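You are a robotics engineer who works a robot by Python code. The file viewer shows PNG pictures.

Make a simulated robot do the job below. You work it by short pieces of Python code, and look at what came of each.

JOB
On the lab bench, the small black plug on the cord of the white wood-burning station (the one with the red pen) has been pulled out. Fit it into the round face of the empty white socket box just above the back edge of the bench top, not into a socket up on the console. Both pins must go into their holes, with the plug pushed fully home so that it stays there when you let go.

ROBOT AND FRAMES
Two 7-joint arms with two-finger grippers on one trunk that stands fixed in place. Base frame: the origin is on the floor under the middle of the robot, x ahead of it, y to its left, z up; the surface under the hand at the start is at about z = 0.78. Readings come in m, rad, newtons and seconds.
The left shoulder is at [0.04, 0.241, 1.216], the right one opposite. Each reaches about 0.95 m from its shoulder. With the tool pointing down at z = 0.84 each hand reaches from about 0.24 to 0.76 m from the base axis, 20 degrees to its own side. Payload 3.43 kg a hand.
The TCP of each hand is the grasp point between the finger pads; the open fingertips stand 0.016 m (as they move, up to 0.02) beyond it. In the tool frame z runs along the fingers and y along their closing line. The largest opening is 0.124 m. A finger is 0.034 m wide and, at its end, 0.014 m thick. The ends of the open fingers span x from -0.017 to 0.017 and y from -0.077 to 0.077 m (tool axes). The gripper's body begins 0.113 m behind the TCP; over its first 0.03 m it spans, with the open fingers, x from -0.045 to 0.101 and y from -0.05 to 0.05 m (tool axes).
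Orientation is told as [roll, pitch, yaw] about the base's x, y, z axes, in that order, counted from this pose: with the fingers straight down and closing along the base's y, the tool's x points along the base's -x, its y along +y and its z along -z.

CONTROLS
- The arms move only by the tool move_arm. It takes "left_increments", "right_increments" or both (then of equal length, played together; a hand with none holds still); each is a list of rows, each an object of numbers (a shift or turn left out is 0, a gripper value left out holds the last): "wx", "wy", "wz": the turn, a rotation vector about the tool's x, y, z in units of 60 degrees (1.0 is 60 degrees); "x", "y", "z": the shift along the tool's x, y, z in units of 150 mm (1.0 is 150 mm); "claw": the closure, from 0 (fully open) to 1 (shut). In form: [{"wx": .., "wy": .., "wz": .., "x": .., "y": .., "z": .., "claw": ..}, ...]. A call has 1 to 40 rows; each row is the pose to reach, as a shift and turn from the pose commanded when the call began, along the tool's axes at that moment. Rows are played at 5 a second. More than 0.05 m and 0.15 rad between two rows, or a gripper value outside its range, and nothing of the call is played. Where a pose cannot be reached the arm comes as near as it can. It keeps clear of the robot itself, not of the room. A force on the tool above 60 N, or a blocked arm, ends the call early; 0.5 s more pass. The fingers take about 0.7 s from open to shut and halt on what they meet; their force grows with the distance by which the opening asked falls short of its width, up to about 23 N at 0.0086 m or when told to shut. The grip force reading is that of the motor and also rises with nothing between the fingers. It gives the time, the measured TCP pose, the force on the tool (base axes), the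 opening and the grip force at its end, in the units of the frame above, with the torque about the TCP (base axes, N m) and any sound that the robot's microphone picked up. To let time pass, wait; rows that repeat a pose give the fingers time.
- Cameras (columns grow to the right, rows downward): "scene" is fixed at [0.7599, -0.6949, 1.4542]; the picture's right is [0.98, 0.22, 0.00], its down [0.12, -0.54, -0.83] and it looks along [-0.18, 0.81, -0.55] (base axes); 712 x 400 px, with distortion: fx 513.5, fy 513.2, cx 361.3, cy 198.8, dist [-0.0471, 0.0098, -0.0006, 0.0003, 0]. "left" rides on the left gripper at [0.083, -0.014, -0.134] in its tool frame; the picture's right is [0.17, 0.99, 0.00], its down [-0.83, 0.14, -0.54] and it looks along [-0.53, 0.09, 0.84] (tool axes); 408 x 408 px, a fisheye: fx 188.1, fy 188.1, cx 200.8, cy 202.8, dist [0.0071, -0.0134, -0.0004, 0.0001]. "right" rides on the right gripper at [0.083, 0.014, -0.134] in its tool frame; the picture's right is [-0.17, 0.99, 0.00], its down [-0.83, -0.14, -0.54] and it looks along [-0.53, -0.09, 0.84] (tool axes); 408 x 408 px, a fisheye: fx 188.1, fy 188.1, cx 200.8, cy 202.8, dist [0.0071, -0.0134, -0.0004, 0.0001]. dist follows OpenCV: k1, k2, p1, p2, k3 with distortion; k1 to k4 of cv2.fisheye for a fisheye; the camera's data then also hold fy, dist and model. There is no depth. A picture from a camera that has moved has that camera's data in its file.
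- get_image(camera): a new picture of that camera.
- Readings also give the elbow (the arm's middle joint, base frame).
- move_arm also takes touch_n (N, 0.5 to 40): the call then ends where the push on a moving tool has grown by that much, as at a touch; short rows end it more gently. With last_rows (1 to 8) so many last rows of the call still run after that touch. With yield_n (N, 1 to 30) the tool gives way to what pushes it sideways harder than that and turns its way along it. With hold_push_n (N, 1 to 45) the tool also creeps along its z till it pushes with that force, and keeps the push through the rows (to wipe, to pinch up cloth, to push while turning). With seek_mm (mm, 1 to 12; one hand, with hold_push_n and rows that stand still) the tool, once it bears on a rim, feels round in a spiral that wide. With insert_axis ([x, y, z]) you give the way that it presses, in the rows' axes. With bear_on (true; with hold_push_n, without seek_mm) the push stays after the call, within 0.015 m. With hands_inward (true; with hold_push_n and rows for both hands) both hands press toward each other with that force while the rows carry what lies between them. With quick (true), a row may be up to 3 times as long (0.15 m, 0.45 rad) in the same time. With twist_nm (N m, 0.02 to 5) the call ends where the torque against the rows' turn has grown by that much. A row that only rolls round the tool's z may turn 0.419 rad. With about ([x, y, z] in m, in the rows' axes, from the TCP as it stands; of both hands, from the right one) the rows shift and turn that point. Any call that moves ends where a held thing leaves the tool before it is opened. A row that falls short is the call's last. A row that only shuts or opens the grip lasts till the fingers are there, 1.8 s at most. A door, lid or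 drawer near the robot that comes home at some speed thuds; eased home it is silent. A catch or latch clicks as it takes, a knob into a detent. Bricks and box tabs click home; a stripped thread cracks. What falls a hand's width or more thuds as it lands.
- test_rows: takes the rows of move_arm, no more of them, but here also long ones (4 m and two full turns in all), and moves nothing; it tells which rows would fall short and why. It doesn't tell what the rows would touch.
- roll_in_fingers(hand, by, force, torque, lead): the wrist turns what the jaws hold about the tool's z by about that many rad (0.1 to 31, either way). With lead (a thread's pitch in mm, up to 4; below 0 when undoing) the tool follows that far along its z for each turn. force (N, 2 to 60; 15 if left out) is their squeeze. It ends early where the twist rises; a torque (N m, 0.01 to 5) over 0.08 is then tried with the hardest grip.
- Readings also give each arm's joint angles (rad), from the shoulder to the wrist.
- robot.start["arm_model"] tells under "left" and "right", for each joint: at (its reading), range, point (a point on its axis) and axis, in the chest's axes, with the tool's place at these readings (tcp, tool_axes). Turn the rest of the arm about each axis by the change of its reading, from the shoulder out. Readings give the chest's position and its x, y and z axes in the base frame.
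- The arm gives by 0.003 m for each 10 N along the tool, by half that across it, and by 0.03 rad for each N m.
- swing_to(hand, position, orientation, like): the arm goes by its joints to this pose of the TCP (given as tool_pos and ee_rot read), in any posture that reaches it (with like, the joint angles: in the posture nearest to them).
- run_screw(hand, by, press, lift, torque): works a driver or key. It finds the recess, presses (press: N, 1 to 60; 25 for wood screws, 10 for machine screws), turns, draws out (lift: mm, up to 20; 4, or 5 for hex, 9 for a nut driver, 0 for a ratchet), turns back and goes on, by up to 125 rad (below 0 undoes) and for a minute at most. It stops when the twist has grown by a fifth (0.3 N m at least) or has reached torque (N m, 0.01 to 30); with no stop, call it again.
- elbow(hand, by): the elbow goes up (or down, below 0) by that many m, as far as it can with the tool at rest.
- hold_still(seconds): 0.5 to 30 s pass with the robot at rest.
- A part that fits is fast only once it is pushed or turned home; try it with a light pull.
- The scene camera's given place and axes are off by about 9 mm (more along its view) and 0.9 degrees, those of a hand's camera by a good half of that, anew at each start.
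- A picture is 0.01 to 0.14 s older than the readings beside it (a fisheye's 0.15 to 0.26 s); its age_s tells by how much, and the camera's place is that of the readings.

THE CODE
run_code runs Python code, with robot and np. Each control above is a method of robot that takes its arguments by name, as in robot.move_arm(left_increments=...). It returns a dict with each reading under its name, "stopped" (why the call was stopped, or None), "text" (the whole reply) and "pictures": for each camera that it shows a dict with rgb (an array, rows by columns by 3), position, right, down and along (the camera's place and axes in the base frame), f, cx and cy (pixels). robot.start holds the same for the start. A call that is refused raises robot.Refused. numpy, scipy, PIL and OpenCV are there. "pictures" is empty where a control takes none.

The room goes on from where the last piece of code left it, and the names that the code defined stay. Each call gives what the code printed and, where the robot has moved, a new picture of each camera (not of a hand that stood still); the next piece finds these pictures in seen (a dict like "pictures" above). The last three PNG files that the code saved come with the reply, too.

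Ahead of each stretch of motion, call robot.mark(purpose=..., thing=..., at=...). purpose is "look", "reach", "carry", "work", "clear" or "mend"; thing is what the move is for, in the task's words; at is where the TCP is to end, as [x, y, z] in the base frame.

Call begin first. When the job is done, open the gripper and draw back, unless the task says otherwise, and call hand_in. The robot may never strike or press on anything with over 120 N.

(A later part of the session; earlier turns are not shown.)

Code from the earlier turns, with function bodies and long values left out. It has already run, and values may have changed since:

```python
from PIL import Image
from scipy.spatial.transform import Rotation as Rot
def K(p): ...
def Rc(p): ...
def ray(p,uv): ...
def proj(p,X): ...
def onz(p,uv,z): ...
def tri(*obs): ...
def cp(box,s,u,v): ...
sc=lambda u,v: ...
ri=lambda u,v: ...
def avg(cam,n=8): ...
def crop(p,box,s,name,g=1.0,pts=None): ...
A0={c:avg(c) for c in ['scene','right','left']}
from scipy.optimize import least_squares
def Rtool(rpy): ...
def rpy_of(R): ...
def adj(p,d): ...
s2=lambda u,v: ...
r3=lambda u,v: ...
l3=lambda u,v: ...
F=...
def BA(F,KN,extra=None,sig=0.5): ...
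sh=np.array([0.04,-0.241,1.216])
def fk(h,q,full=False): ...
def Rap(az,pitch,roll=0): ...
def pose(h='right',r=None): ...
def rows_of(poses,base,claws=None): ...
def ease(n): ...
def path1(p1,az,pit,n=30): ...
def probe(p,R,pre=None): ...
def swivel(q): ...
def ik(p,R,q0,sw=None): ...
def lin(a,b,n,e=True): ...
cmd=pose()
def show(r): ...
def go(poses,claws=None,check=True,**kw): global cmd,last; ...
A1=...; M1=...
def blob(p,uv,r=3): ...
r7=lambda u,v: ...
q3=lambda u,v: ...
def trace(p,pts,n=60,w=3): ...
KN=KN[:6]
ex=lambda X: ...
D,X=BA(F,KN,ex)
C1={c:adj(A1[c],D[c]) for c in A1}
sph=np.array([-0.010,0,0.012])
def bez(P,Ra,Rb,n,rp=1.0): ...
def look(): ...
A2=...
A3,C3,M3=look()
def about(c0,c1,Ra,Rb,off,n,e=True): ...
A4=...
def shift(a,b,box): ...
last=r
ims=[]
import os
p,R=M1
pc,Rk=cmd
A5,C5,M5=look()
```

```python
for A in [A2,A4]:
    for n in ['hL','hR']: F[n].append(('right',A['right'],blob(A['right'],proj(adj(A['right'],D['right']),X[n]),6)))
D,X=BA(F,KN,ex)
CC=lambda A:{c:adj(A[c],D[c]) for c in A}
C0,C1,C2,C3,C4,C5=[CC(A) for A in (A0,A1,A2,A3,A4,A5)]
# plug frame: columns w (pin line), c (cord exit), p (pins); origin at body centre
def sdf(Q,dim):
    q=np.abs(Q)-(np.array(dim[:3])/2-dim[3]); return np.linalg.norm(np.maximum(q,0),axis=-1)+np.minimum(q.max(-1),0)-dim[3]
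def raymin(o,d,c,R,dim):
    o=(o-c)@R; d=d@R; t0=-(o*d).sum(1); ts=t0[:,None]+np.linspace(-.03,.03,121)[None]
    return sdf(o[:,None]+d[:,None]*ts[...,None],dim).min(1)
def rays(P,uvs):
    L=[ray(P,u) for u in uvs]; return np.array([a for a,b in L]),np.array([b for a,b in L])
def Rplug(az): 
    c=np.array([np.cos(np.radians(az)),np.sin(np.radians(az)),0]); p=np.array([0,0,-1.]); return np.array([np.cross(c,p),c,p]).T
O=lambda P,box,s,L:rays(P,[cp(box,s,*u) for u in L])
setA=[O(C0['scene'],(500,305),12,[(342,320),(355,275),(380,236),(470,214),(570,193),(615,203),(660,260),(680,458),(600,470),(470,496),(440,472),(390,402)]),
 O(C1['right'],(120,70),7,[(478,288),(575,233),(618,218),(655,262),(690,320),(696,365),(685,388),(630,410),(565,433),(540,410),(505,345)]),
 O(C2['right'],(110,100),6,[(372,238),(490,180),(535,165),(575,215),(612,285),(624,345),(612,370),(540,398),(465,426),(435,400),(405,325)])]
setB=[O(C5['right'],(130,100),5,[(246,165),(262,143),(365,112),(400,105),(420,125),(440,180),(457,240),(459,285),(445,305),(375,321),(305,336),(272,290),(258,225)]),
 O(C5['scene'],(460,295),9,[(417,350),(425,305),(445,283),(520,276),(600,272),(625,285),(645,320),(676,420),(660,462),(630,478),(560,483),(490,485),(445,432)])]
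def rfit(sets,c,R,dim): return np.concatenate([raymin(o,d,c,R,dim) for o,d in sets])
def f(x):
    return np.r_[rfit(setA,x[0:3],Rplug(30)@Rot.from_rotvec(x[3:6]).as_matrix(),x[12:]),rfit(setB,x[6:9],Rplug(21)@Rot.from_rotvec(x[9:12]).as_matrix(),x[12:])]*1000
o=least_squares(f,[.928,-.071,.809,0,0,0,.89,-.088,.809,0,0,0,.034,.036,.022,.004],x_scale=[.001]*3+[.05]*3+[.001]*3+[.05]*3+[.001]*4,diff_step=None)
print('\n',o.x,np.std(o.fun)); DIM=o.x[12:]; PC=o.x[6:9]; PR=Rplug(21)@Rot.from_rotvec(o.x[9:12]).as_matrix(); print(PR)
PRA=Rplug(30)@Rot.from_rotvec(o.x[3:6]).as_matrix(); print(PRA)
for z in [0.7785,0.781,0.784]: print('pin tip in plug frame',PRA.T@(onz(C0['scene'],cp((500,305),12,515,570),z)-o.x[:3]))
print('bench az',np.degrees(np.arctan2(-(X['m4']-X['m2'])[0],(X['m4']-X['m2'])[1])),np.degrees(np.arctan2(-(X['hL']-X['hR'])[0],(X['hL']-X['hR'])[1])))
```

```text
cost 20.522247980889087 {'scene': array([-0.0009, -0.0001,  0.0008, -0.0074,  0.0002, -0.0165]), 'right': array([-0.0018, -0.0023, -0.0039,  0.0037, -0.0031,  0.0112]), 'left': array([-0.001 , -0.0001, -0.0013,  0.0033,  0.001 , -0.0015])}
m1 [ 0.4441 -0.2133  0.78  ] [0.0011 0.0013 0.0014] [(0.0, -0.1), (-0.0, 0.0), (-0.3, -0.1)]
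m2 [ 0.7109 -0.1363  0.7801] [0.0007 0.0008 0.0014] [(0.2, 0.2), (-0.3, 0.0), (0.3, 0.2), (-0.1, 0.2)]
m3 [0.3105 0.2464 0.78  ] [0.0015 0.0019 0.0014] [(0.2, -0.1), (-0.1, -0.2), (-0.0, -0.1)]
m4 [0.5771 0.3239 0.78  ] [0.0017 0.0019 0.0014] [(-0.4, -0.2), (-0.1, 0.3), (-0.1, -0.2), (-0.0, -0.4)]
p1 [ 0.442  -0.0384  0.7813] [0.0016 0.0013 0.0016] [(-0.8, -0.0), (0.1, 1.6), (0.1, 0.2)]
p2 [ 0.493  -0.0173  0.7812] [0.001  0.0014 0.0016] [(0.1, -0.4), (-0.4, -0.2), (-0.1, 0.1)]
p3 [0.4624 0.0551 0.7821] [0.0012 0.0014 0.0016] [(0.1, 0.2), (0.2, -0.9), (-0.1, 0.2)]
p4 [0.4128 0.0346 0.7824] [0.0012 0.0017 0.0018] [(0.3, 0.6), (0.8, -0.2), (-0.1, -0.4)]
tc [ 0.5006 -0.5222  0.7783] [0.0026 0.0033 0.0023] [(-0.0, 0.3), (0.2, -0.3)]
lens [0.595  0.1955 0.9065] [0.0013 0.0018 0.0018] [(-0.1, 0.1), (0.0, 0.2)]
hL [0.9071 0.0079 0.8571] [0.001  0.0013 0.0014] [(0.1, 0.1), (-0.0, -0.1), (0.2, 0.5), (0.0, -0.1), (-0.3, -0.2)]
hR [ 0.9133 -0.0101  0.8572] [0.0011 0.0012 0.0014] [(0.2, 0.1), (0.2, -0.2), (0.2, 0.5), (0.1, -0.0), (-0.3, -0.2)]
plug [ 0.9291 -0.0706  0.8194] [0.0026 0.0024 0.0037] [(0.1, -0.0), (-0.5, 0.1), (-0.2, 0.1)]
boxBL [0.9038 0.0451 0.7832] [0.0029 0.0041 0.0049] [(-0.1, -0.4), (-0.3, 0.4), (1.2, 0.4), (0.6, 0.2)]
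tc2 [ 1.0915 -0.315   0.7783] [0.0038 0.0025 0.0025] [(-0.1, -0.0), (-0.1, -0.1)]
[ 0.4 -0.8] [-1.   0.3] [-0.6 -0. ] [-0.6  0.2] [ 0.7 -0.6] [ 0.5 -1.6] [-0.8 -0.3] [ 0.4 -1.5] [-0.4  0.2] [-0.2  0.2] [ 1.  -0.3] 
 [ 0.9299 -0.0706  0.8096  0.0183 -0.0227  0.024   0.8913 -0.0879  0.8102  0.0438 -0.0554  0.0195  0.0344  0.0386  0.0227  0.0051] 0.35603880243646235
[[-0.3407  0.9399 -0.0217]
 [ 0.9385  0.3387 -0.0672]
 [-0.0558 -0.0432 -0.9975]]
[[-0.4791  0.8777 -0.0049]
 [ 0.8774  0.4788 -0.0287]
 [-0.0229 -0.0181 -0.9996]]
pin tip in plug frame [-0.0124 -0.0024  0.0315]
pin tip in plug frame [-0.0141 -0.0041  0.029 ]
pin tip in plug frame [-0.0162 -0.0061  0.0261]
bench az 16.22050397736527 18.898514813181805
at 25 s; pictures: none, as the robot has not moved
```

```python
qn=np.array(last['right_joint angles']); pf,Rf=fk('right',qn); print('fk err',pf-pose()[0],Rot.from_matrix(Rf.T@pose()[1]).as_rotvec())
ph=np.array([0.885,-0.094,0.86])
def f(x):
    q=np.r_[x[:4],-2.6,0.015,x[4]]; p,R=fk('right',q); return np.r_[(p-ph)*10,R[2,1],np.radians(swivel(q)+25)]
o=least_squares(f,np.r_[qn[:4],qn[6]]); qh=np.r_[o.x[:4],-2.6,0.015,o.x[4]]; ph_,Rh=fk('right',qh); print(qh,ph_,Rh[:,2],np.degrees(np.arctan2(Rh[1,2],Rh[0,2])),np.degrees(np.arcsin(-Rh[2,2])))
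u,_,vt=np.linalg.svd(Rh); Rh=u@vt
pth=bez([cmd[0],cmd[0]+[0.003,0,0.05],ph],cmd[1],Rh,12,1.1); q=qn.copy()
for p,R in pth:
    q,e=ik(p,R,q,-25); print(p,q.round(2),p+R@sph)
print(robot.test_rows(right_increments=rows_of(pth,cmd))['text'])
```

```text
fk err [-0.     -0.0002  0.0004] [0.0003 0.0015 0.0002]
[ 1.049   0.1418 -1.1754  0.5344 -2.6     0.015   0.4953] [ 0.885 -0.094  0.86 ] [ 0.8931  0.3366 -0.2985] 20.654452311387516 17.368229699694464
[ 0.8317 -0.099   0.8072] [ 1.02  0.23 -1.19  0.83 -2.71  0.62  0.38] [ 0.8349 -0.0981  0.7919]
[ 0.8327 -0.0989  0.8136] [ 1.02  0.24 -1.18  0.85 -2.73  0.61  0.4 ] [ 0.8361 -0.0979  0.7984]
[ 0.8345 -0.0988  0.8208] [ 1.02  0.26 -1.18  0.87 -2.75  0.59  0.43] [ 0.8383 -0.0976  0.8057]
[ 0.8373 -0.0986  0.8281] [ 1.01  0.27 -1.18  0.89 -2.76  0.55  0.46] [ 0.8416 -0.0972  0.8132]
[ 0.8412 -0.0982  0.8352] [ 1.01  0.27 -1.17  0.89 -2.78  0.51  0.49] [ 0.846  -0.0966  0.8204]
[ 0.8462 -0.0978  0.8416] [ 1.01  0.27 -1.17  0.88 -2.8   0.46  0.52] [ 0.8516 -0.0959  0.8271]
[ 0.8523 -0.0972  0.8472] [ 1.01  0.26 -1.17  0.85 -2.81  0.39  0.56] [ 0.8582 -0.0951  0.8329]
[ 0.8591 -0.0965  0.8517] [ 1.01  0.25 -1.17  0.81 -2.82  0.32  0.59] [ 0.8656 -0.0943  0.8376]
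[ 0.8664 -0.0958  0.8551] [ 1.02  0.23 -1.17  0.75 -2.83  0.24  0.63] [ 0.8733 -0.0933  0.8413]
[ 0.8735 -0.0951  0.8575] [ 1.03  0.2  -1.17  0.69 -2.83  0.16  0.66] [ 0.8808 -0.0924  0.844 ]
[ 0.8799 -0.0945  0.8591] [ 1.04  0.17 -1.17  0.61 -2.82  0.08  0.68] [ 0.8876 -0.0916  0.8458]
[ 0.885 -0.094  0.86 ] [ 1.05  0.14 -1.18  0.53 -2.6   0.01  0.5 ] [ 0.8929 -0.091   0.8469]
every row is in reach
at 25 s; pictures: scene
```

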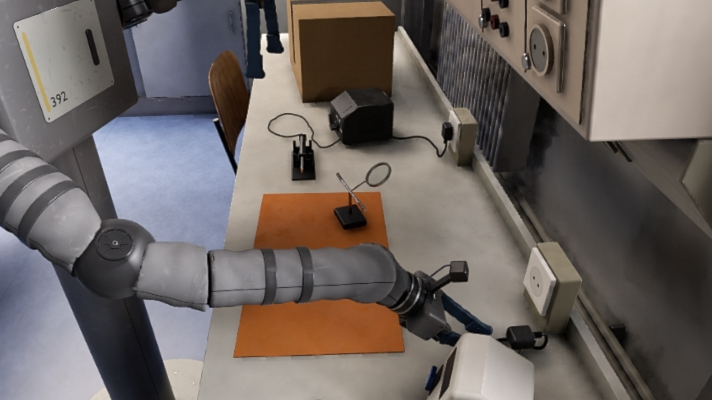

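```python
ph=np.array([0.886,-0.088,0.86])
def f(x):
    q=np.r_[x[:4],-2.5,0.04,x[4]]; p,R=fk('right',q); return np.r_[(p-ph)*10,R[2,1],np.radians(swivel(q)+25)]
def ortho(R): u,_,vt=np.linalg.svd(R); return u@vt
o=least_squares(f,np.r_[qn[:4],qn[6]]); qh=np.r_[o.x[:4],-2.5,0.04,o.x[4]]; Rh=ortho(fk('right',qh)[1]); print(qh)
pth=bez([cmd[0],cmd[0]+[0.003,0,0.05],ph],cmd[1],Rh,12,1.3)
robot.mark(purpose='reach',thing='small black plug',at=[0.877,-0.0915,0.817])
r=go(pth,[0.82,0.82]+[0.53]*10)
```

```text
[ 1.059   0.1259 -1.1806  0.5209 -2.5     0.04    0.3889]
t 28.1 stop None p [ 0.8856 -0.0871  0.8606] az 20.6 pit 18.7 ytilt -0.1 F [-0.3, 0.1, -0.3] T [0.0, 0.02, 0.02] gap 0.0577 gf 0.1 q [1.07, 0.131, -1.213, 0.529, -2.58, 0.047, 0.497] sw -23
  > right joints allow a turn about the tool's z of: [4.712, -3.84]
at 28 s; pictures: scene, right
```

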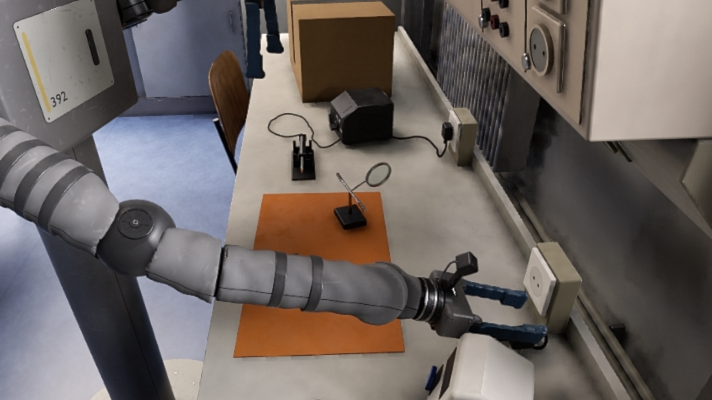

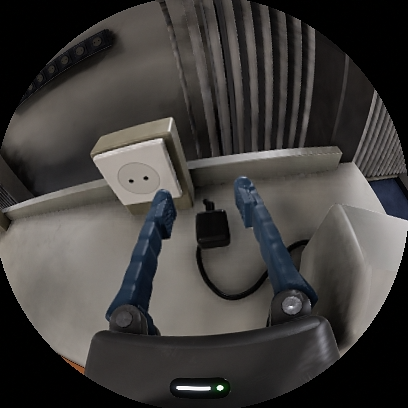

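```python
A6,C6,M6=look()
qn=np.array(last['right_joint angles'])
p2=np.array([0.883,-0.090,0.848]); R2=Rap(17,21)
q2,e=ik(p2,R2,np.r_[qn[:4],0.3,-0.1,-2.4],-22); print(q2,e)
for s in np.linspace(0,1,9):
    p,R=fk('right',qn+(q2-qn)*s); print(p,R[:,2],R[2,1].round(3),'body',p+R@[0,.045,-.113],'Ltip',p+R@[0,-.043,.019])
Rg=Rap(15,24); pg=PC-Rg[:,2]*0.0155; print(pg,np.linalg.norm(pg-Rg[:,2]*.245-sh),ik(pg,Rg,q2,-22))
```

```text
[ 1.0652  0.1242 -1.2418  0.546   0.1412 -0.1477 -2.0821] 5.322142160150954e-08
[ 0.8863 -0.0866  0.8622] [ 0.887   0.3335 -0.3194] 0.001 body [ 0.8019 -0.1664  0.8983] Ltip [ 0.888  -0.04    0.8561]
[ 0.885  -0.0802  0.8652] [ 0.8842  0.3538 -0.3049] -0.008 body [ 0.8017 -0.162   0.8993] Ltip [ 0.8859 -0.0335  0.8598]
[ 0.8852 -0.0767  0.8692] [ 0.8871  0.3622 -0.2861] -0.013 body [ 0.8018 -0.1594  0.901 ] Ltip [ 0.8859 -0.03    0.8643]
[ 0.8863 -0.0764  0.8727] [ 0.8941  0.3578 -0.2694] -0.014 body [ 0.8018 -0.1587  0.9025] Ltip [ 0.8875 -0.0296  0.8682]
[ 0.8878 -0.0788  0.8742] [ 0.9027  0.3421 -0.2609] -0.012 body [ 0.8016 -0.1596  0.9032] Ltip [ 0.8899 -0.032   0.8698]
[ 0.889  -0.0829  0.8726] [ 0.9097  0.3196 -0.2651] -0.008 body [ 0.801  -0.1615  0.9022] Ltip [ 0.8921 -0.0362  0.8679]
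[ 0.8889 -0.0872  0.8674] [ 0.912   0.2962 -0.2838] -0.004 body [ 0.7997 -0.1635  0.8993] Ltip [ 0.893  -0.0406  0.8622]
[ 0.8871 -0.0901  0.8589] [ 0.9069  0.2785 -0.3163] -0.0 body [ 0.7978 -0.1646  0.8946] Ltip [ 0.8917 -0.0437  0.8529]
[ 0.883 -0.09   0.848] [ 0.8928  0.2729 -0.3584] -0.0 body [ 0.7953 -0.1639  0.8885] Ltip [ 0.8874 -0.0437  0.8412]
[ 0.8777 -0.0915  0.8165] 0.6960595848483963 (array([ 1.0586,  0.059 , -1.2531,  0.4211,  0.1869, -0.1326, -2.1212]), np.float64(1.4991522347891687e-08))
at 28 s; pictures: none, as the robot has not moved
```

```python
r=robot.swing_to(hand='right',position=p2.tolist(),orientation=rpy_of(R2).tolist(),like=q2.tolist()); last=r; show(r); cmd=(p2,R2)
if r['right_joint angles'][5]<0 and np.linalg.norm(pose()[0]-p2)<0.004:
    r=go(lin(cmd,(pg+[0,0.0005,0],Rg),7),touch_n=5)
    A7,C7,M7=look()
    crop(C7['right'],(130,120,290,260),6,'a.png',0.55)
    crop(C7['scene'],(460,285,580,365),9,'b.png',0.5)
```

```text
t 32.4 stop None p [ 0.8838 -0.0907  0.8479] az 17.5 pit 21.2 ytilt -0.3 F [1.2, 0.4, -0.2] T [0.0, 0.0, 0.01] gap 0.0577 gf 0.2 q [1.047, 0.12, -1.155, 0.55, -2.88, 0.152, 0.71] sw -27
at 32 s; pictures: scene, right
```

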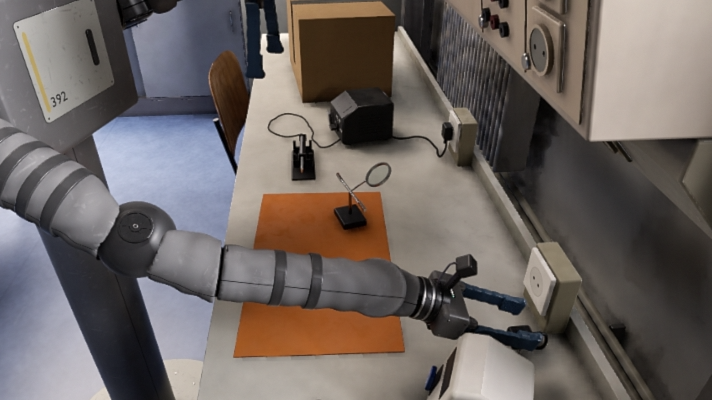

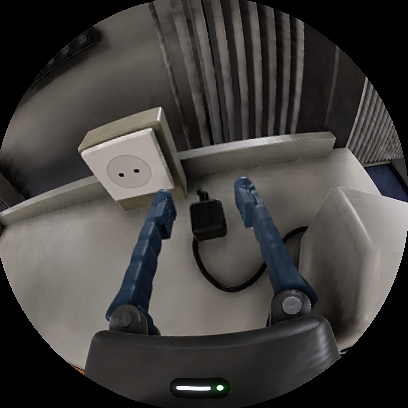

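```python
print(last['text'][-200:])
qn=np.array(last['right_joint angles']); cmd=pose()
def grasp_pose(az,pit,wd=0.6985):
    R=Rap(az,pit)
    for off in np.arange(0.01,0.04,0.0002):
        if np.linalg.norm(PC-R[:,2]*(off+.245)-sh)<wd: break
    return PC-R[:,2]*off,R,off
for az,pit in [(19,17),(19,19),(19,21),(20,22),(19,30),(19,34)]:
    pg,Rg,off=grasp_pose(az,pit)
    a=lin(cmd,(pg,Rg),10)
    q=qn.copy(); js=[]
    for p,R in a: q,e=ik(p,R,q,-27); js.append(q[4:6].round(2).tolist())
    print(az,pit,round(off,4),js[1::2])
    for az2,pit2 in ([(19,pit-8)] if pit<25 else [(22,pit),(30,pit),(30,pit+4)]):
        Rd=Rap(az2,pit2); pd=np.array([0.795,-0.06,0.811])-Rd[:,2]*off
        b=bez([pg,pg+[-.01,0,.025],pd+[0,0,.02],pd],Rg,Rd,16,0.6)
        print('   ',az2,pit2,robot.test_rows(right_increments=rows_of(a+b,cmd))['text'])
```

```text
angles: [1.047, 0.12, -1.155, 0.55, -2.88, 0.152, 0.71]
right_elbow: [0.3649, -0.258, 1.0464]
chest position: [-0.0006, 0.0005, 1.2162]
chest axes: [[1.0, 0.0, 0.0], [0.0, 1.0, 0.0], [0.0, 0.0, 1.0]]
19 17 0.0194 [[-2.94, 0.11], [-3.21, 0.06], [-4.5, 0.03], [-5.41, 0.08], [-5.62, 0.12]]
    19 9 every row is in reach
19 19 0.0178 [[-2.88, 0.11], [-2.95, 0.07], [-3.34, 0.02], [-5.6, 0.03], [-5.83, 0.07]]
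    19 11 every row is in reach
19 21 0.0166 [[-2.83, 0.12], [-2.77, 0.09], [-2.59, 0.05], [-1.48, 0.02], [-0.4, 0.04]]
    19 13 every row is in reach
20 22 0.017 [[-2.78, 0.12], [-2.61, 0.09], [-2.2, 0.06], [-1.41, 0.05], [-0.9, 0.07]]
    19 14 every row is in reach
19 30 0.0166 [[-2.69, 0.15], [-2.48, 0.17], [-2.29, 0.2], [-2.14, 0.23], [-2.02, 0.24]]
    22 30 right hand would fall short: row 20, 21, 22, 23, 24, 25, 26 (row 20: joint 5 at its end (1 is at the shoulder); short by 0.005 m and 0.0 rad; another posture of the arm reaches the last pose)
    30 30 every row is in reach
    30 34 every row is in reach
19 34 0.0196 [[-2.65, 0.17], [-2.45, 0.22], [-2.3, 0.28], [-2.19, 0.32], [-2.1, 0.35]]
    22 34 every row is in reach
    30 34 every row is in reach
    30 38 every row is in reach
at 32 s; pictures: scene
```

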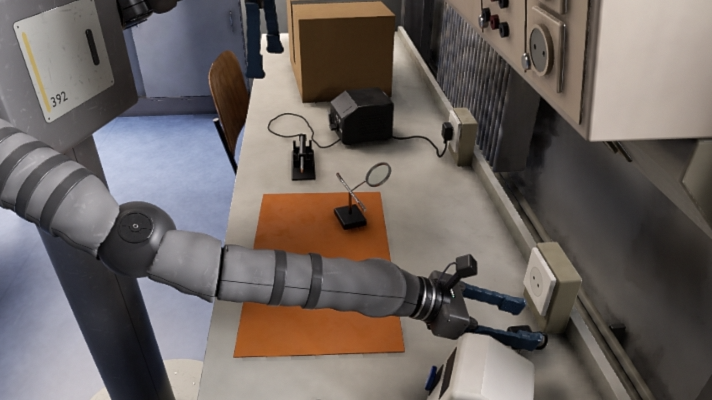

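```python
pg,Rg,off=grasp_pose(19,19)
robot.mark(purpose='reach',thing='small black plug',at=pg.tolist())
r=go(lin(cmd,(pg,Rg),10),touch_n=6)
A7,C7,M7=look()
crop(C7['right'],(130,120,290,260),6,'a.png',0.55)
crop(C7['scene'],(460,285,580,365),9,'b.png',0.5)
print(M7[1].T@(PC-M7[0]))
```

```text
t 34.8 stop None p [ 0.8745 -0.0939  0.8174] az 19.1 pit 19.1 ytilt -0.1 F [0.3, 0.6, -0.7] T [0.0, 0.02, 0.0] gap 0.0577 gf 0.0 q [1.009, 0.066, -1.103, 0.398, -2.827, -0.042, 0.67] sw -30
  > right joints allow a turn about the tool's z of: [3.316, -3.665]
[-0.0009 -0.0002  0.0193]
at 35 s; pictures: scene, right, a.png, b.png
```

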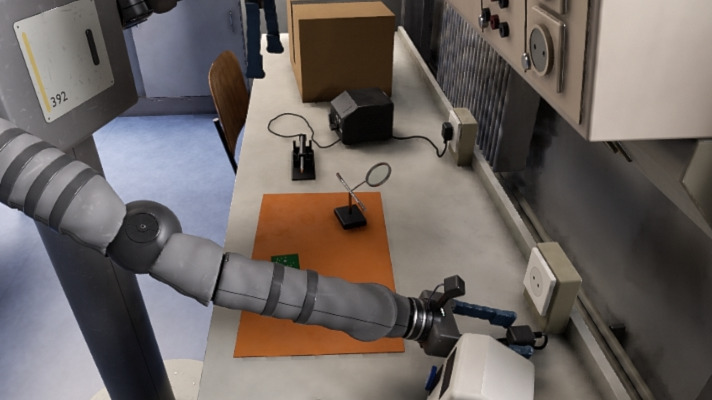

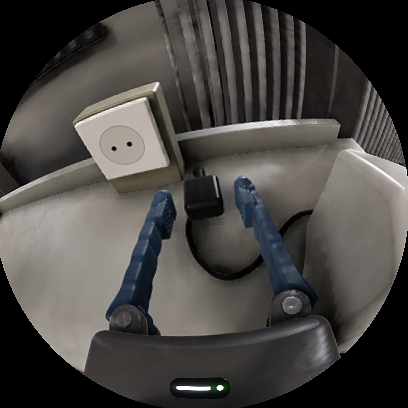

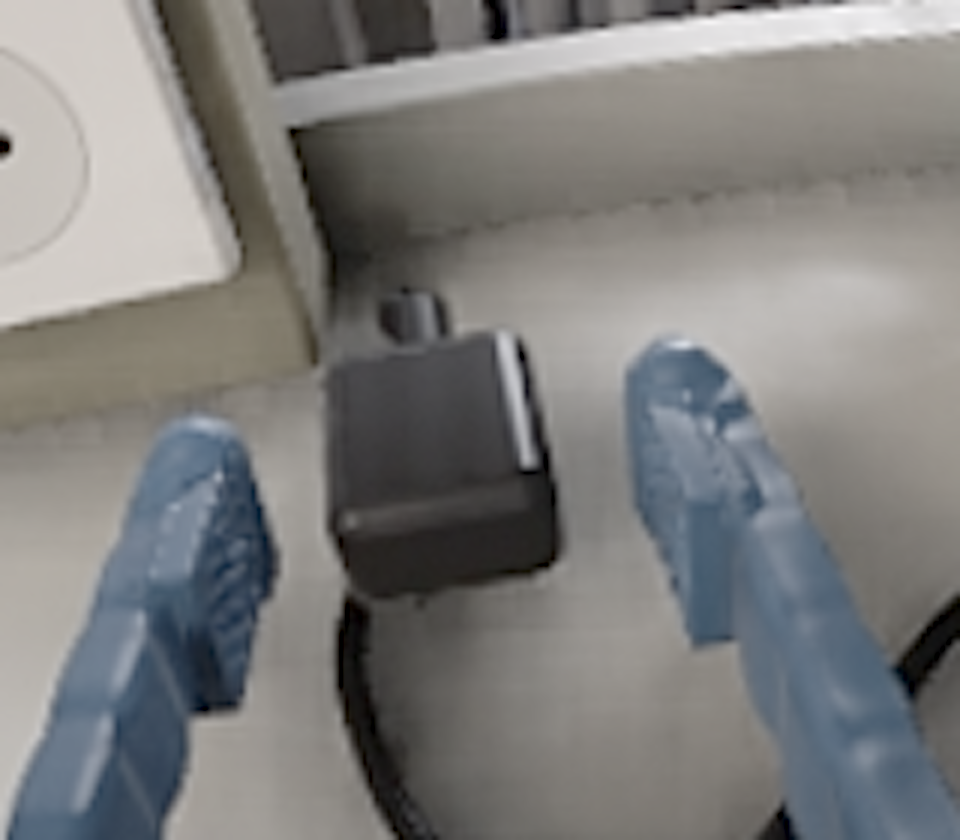

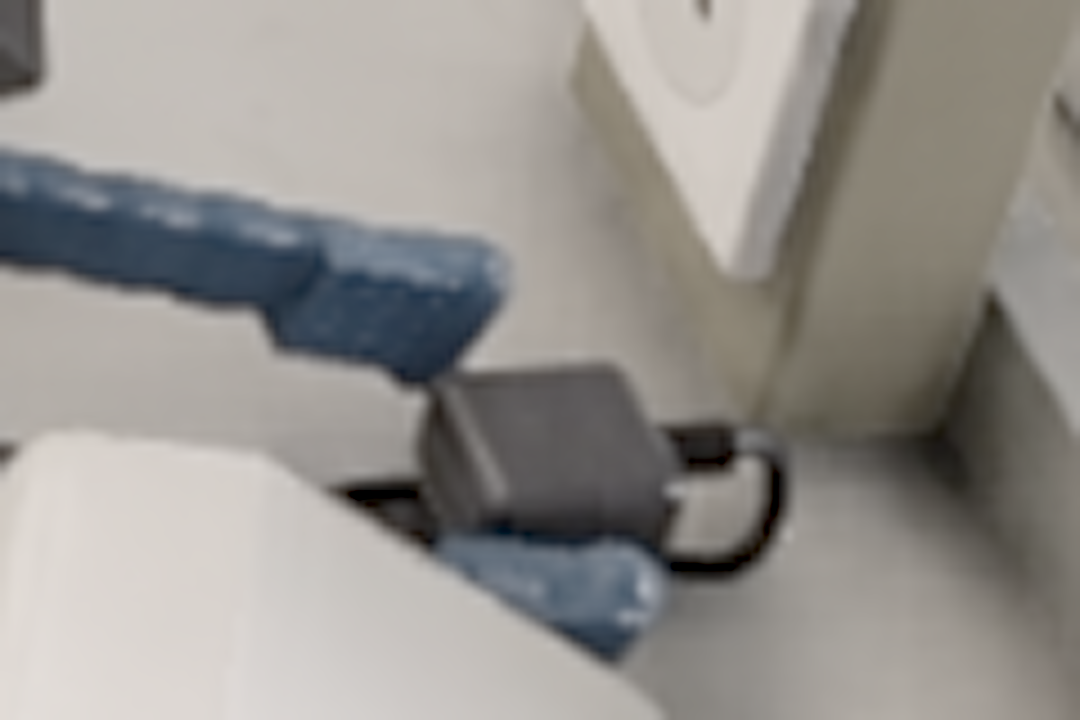

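```python
r=go([cmd]*2,[1,1])
offv=np.array([0,0,off])
Rd=Rap(19,10); pd=np.array([0.842,-0.078,0.818])-Rd@offv
if r['right_finger_gap']>0.028:
    robot.mark(purpose='carry',thing='small black plug (nearer, to take it from behind)',at=[0.785,-0.075,0.815])
    r=go(bez([pg,pg+[-.002,0,.012],pd],Rg,Rd,12,0.6),touch_n=4.5)
    A8,C8,M8=look()
    crop(C8['right'],(130,130,330,330),5,'a.png',0.55)
    crop(C8['scene'],(440,285,560,365),9,'b.png',0.5)
```

```text
t 35.7 stop None p [ 0.8745 -0.0939  0.8173] az 19.1 pit 19.1 ytilt -0.1 F [0.3, 0.4, 0.7] T [0.01, -0.02, 0.02] gap 0.036 gf 23.5 q [1.009, 0.065, -1.103, 0.398, -2.827, -0.044, 0.67] sw -30
  > right joints allow a turn about the tool's z of: [3.316, -3.665]
t 38.9 stop None p [ 0.8264 -0.0834  0.8222] az 19.0 pit 9.9 ytilt 0.3 F [1.1, 0.0, -0.1] T [0.01, -0.05, -0.01] gap 0.036 gf 23.1 q [0.665, 0.089, -0.543, 0.843, -2.88, 0.023, 0.115] sw -64
  > right joints allow a turn about the tool's z of: [3.316, -3.142]
at 39 s; pictures: scene, right, a.png, b.png
```

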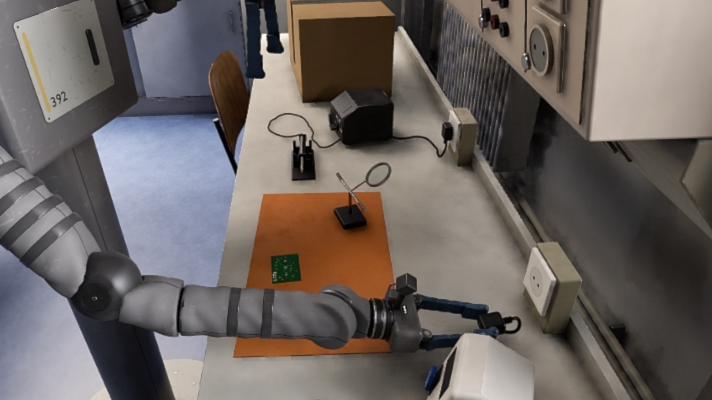

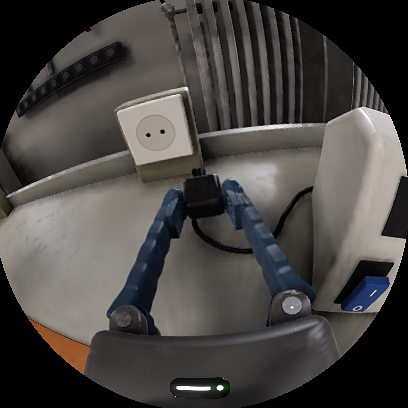

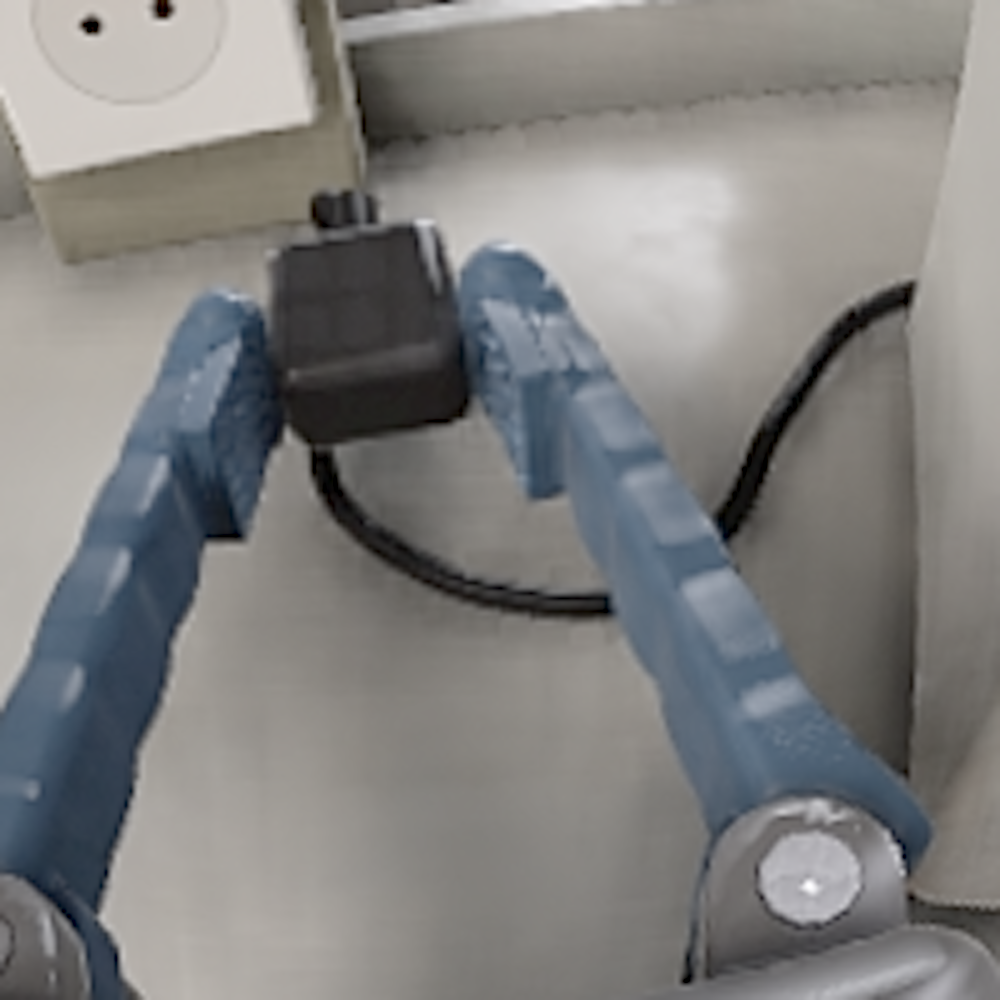

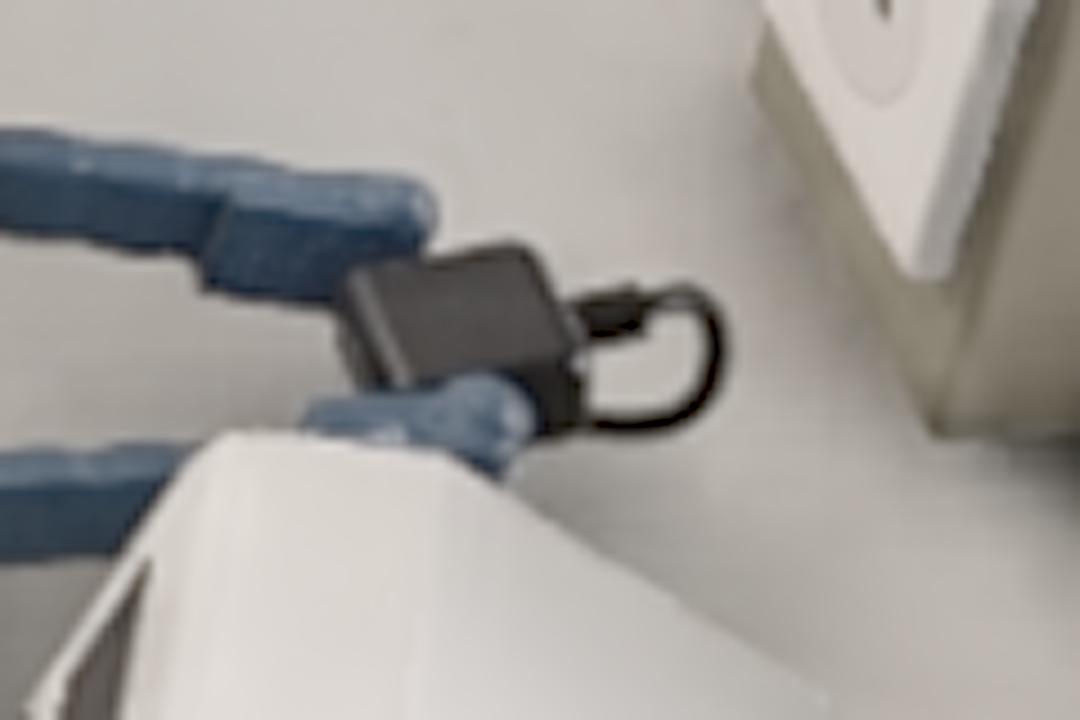

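```python
print('station',shift(A4['scene'],A8['scene'],(422,365,450,398)))
pd2=np.array([0.802,-0.083,0.8115])-Rd@offv
pth=bez([cmd[0],pd2+[0,0,.006],pd2],Rd,Rd,10)
r=go(pth+[pth[-1]]*3,touch_n=3.0)
if r:
    A9,C9,M9=look()
    crop(C9['right'],(130,130,330,330),5,'a.png',0.55)
    crop(C9['scene'],(420,285,540,365),9,'b.png',0.5)
    print('station',shift(A4['scene'],A9['scene'],(422,365,450,398)))
```

```text
station [ 0.1096 -0.4942]
t 41.5 stop stopped in row 9 (right hand): the force on the tool changed by as much as was asked; the commanded pose now lies on the row's line, as far along as the tool got p [ 0.7882 -0.0881  0.8185] az 19.1 pit 10.0 ytilt -0.2 F [-0.2, 0.2, -0.6] T [0.0, 0.0, 0.05] gap 0.036 gf 22.7 q [0.508, 0.084, -0.405, 1.066, -2.705, 0.141, -0.244] sw -72
  > right joints allow a turn about the tool's z of: [1.745, -2.967]
  > stopped in row 9 (right hand): the force on the tool changed by as much as was asked; the commanded pose now lies on the row's line, as far along as the tool got
station [-0.0323 -0.1546]
at 42 s; pictures: scene, right, a.png, b.png
```

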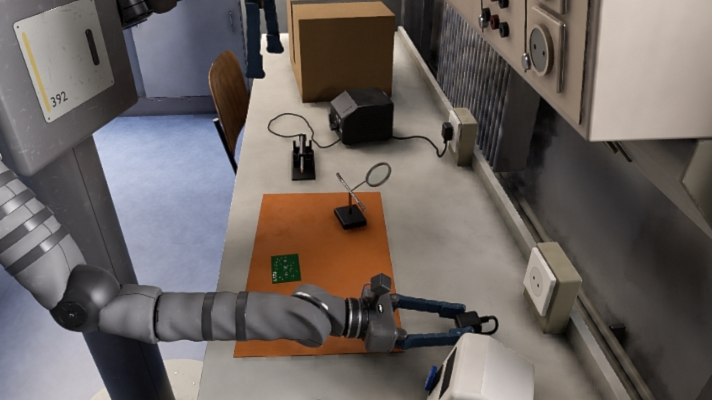

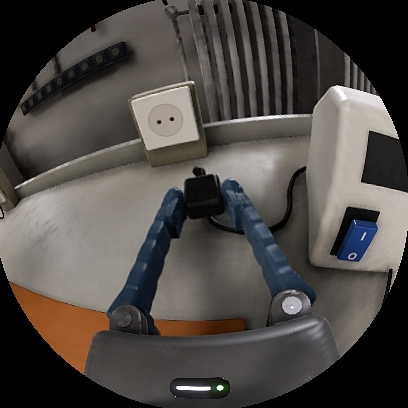

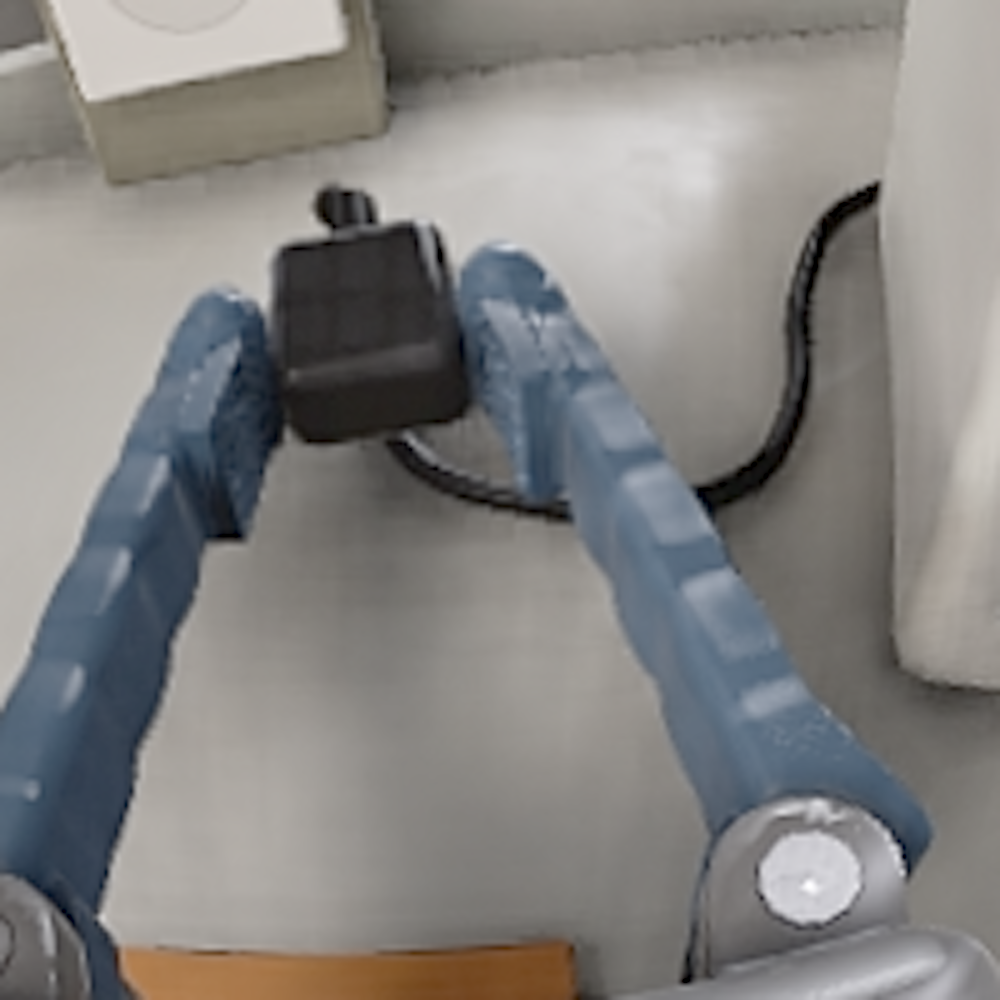

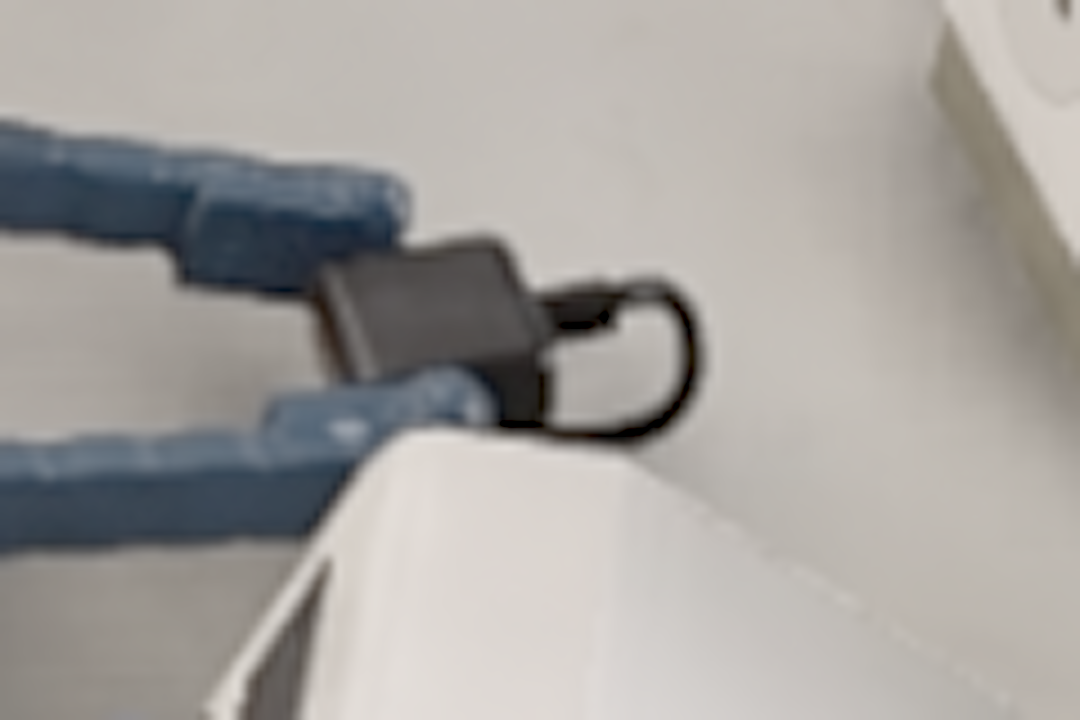

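```python
def fitplug(sets,c0,R0_,prior=None):
    def f(x):
        r=rfit(sets,c0+x[:3],R0_@Rot.from_rotvec(x[3:]).as_matrix(),DIM)/0.0004
        return np.r_[r,x[3:]/(0.3 if prior is None else prior)]
    o=least_squares(f,np.zeros(6),x_scale=[.001]*3+[.05]*3,loss='soft_l1'); print('rms mm',np.std(o.fun)*.4)
    return c0+o.x[:3],R0_@Rot.from_rotvec(o.x[3:]).as_matrix()
rel_c=M7[1].T@(PC-M7[0]); rel_R=M7[1].T@Rplug(19)
c9=M9[0]+M9[1]@rel_c; R9=M9[1]@rel_R
c9,R9=fitplug([O(C9['right'],(130,130),5,[(272,262),(290,243),(395,222),(425,218),(443,240),(455,300),(468,400),(455,421),(380,435),(310,443),(288,420),(276,330)]),
 O(C9['scene'],(420,285),9,[(312,285),(330,257),(420,245),(485,236),(507,250),(525,285),(552,385),(545,415),(335,365)])],c9,R9,0.05)
print(c9,'\n',R9)
for s in(-1,1): print('pin',c9+R9@[s*.0095,0,.0305])
for uv in [(395,442),(425,470),(470,492),(560,510),(705,497),(765,470),(797,380),(803,280),(830,215),(875,190)]: print(onz(C9['right'],cp((130,130),5,*uv),0.781))
for uv in [(530,428),(600,437),(650,425)]: print('s',onz(C9['scene'],cp((420,285),9,*uv),0.781),onz(C9['scene'],cp((420,285),9,*uv),0.788))
```

```text
rms mm 0.6041397201775466
[ 0.8054 -0.0817  0.8143] 
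 [[-0.3292  0.9398  0.0916]
 [ 0.9435  0.3312 -0.0064]
 [-0.0364  0.0843 -0.9958]]
pin [ 0.8113 -0.0909  0.7843]
pin [ 0.8051 -0.073   0.7836]
[ 0.8068 -0.0814  0.781 ]
[ 0.8001 -0.0897  0.781 ]
[ 0.7957 -0.1003  0.781 ]
[ 0.7936 -0.1188  0.781 ]
[ 0.8003 -0.147   0.781 ]
[ 0.8086 -0.159   0.781 ]
[ 0.8353 -0.1666  0.781 ]
[ 0.871 -0.17   0.781]
[ 0.9007 -0.1799  0.781 ]
[ 0.9153 -0.195   0.781 ]
s [ 0.8276 -0.0667  0.781 ] [ 0.8268 -0.0733  0.788 ]
s [ 0.8407 -0.0659  0.781 ] [ 0.8398 -0.0724  0.788 ]
s [ 0.8499 -0.0607  0.781 ] [ 0.8489 -0.0673  0.788 ]
at 42 s; pictures: none, as the robot has not moved
```

```python
pc,Rk=cmd
r=go([(pc+[-0.0003*i,0,-0.001*i],Rk) for i in range(1,9)],touch_n=2.5)
print(pose()[0]-M9[0]+c9)
if pose()[0][2]<0.8155:
    robot.mark(purpose='clear',thing='small black plug',at=cmd[0].tolist())
    r=go([cmd]*2,[0.54,0.54])
A10,C10,M10=look()
crop(C10['right'],(130,130,330,330),5,'a.png',0.55)
crop(C10['scene'],(420,285,540,365),9,'b.png',0.5)
```

```text
t 43.8 stop stopped in row 8 (right hand): the force on the tool changed by as much as was asked; the commanded pose now lies on the row's line, as far along as the tool got p [ 0.7866 -0.0868  0.8129] az 19.1 pit 9.9 ytilt -0.2 F [0.8, -0.2, 0.5] T [0.03, 0.0, -0.02] gap 0.036 gf 23.0 q [0.496, 0.068, -0.375, 1.058, -2.559, 0.136, -0.421] sw -74
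  > right joints allow a turn about the tool's z of: [1.571, -2.967]
  > stopped in row 8 (right hand): the force on the tool changed by as much as was asked; the commanded pose now lies on the row's line, as far along as the tool got
[ 0.8038 -0.0804  0.8087]
t 44.8 stop None p [ 0.7865 -0.0868  0.8128] az 19.1 pit 9.9 ytilt -0.2 F [0.6, 0.3, 0.4] T [0.0, -0.01, 0.02] gap 0.0567 gf 0.0 q [0.496, 0.068, -0.375, 1.058, -2.559, 0.136, -0.421] sw -74
  > right joints allow a turn about the tool's z of: [1.571, -2.967]
at 45 s; pictures: scene, right, a.png, b.png
```

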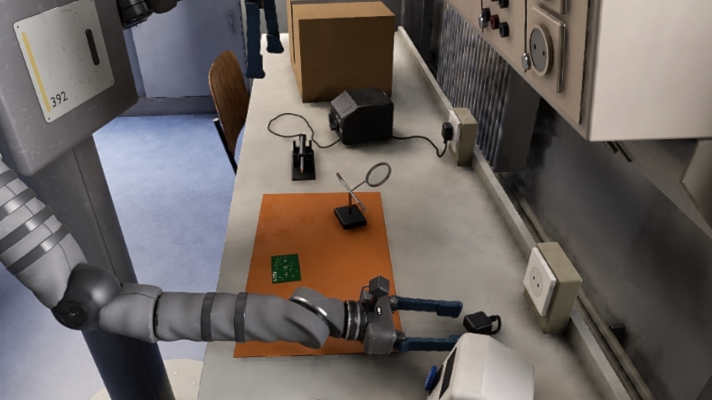

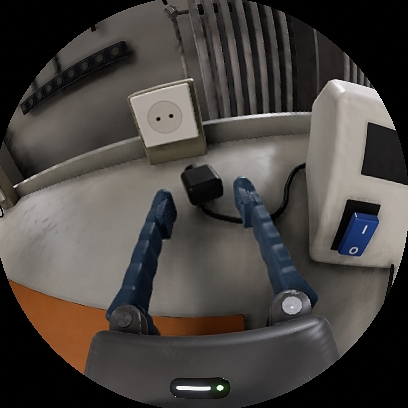

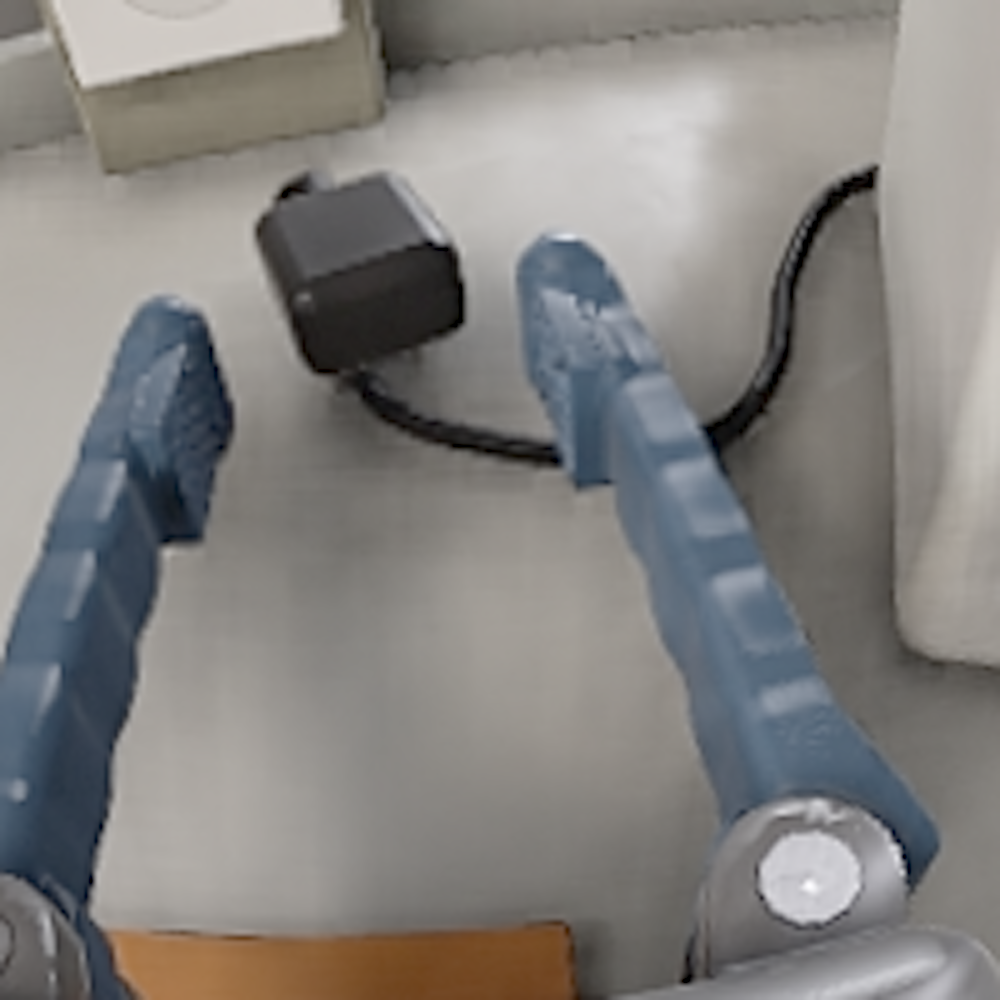

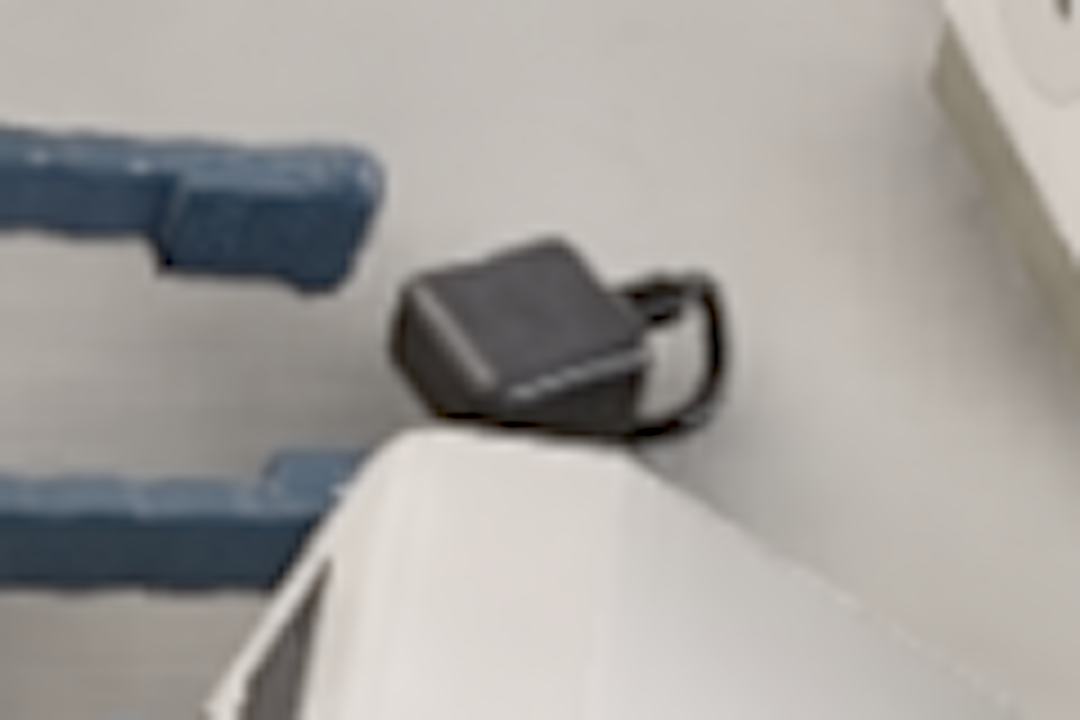

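```python
A10,C10,M10=look()
crop(C10['right'],(170,155,240,220),14,'a.png',0.5)
crop(C10['scene'],(455,300,510,345),18,'b.png',0.5)
c10,R10=fitplug([O(C10['right'],(130,130),5,[(255,232),(268,208),(350,182),(385,171),(405,180),(435,222),(460,262),(464,310),(452,332),(390,357),(322,374),(303,358),(280,295)]),
 O(C10['scene'],(420,285),9,[(390,345),(398,300),(412,275),(490,254),(553,237),(577,250),(600,285),(643,385),(635,425),(415,390)])],np.array([0.822,-0.078,0.809]),Rplug(38))
print(c10,'\n',R10)
for s in(-1,1): print('pin',c10+R10@[s*.0095,0,.0305])
```

```text
rms mm 0.4593252285512002
[ 0.8223 -0.0741  0.809 ] 
 [[-0.5545  0.8322 -0.001 ]
 [ 0.8312  0.5537 -0.0503]
 [-0.0413 -0.0287 -0.9987]]
pin [ 0.8275 -0.0835  0.7789]
pin [ 0.817  -0.0678  0.7782]
at 45 s; pictures: a.png, b.png
```

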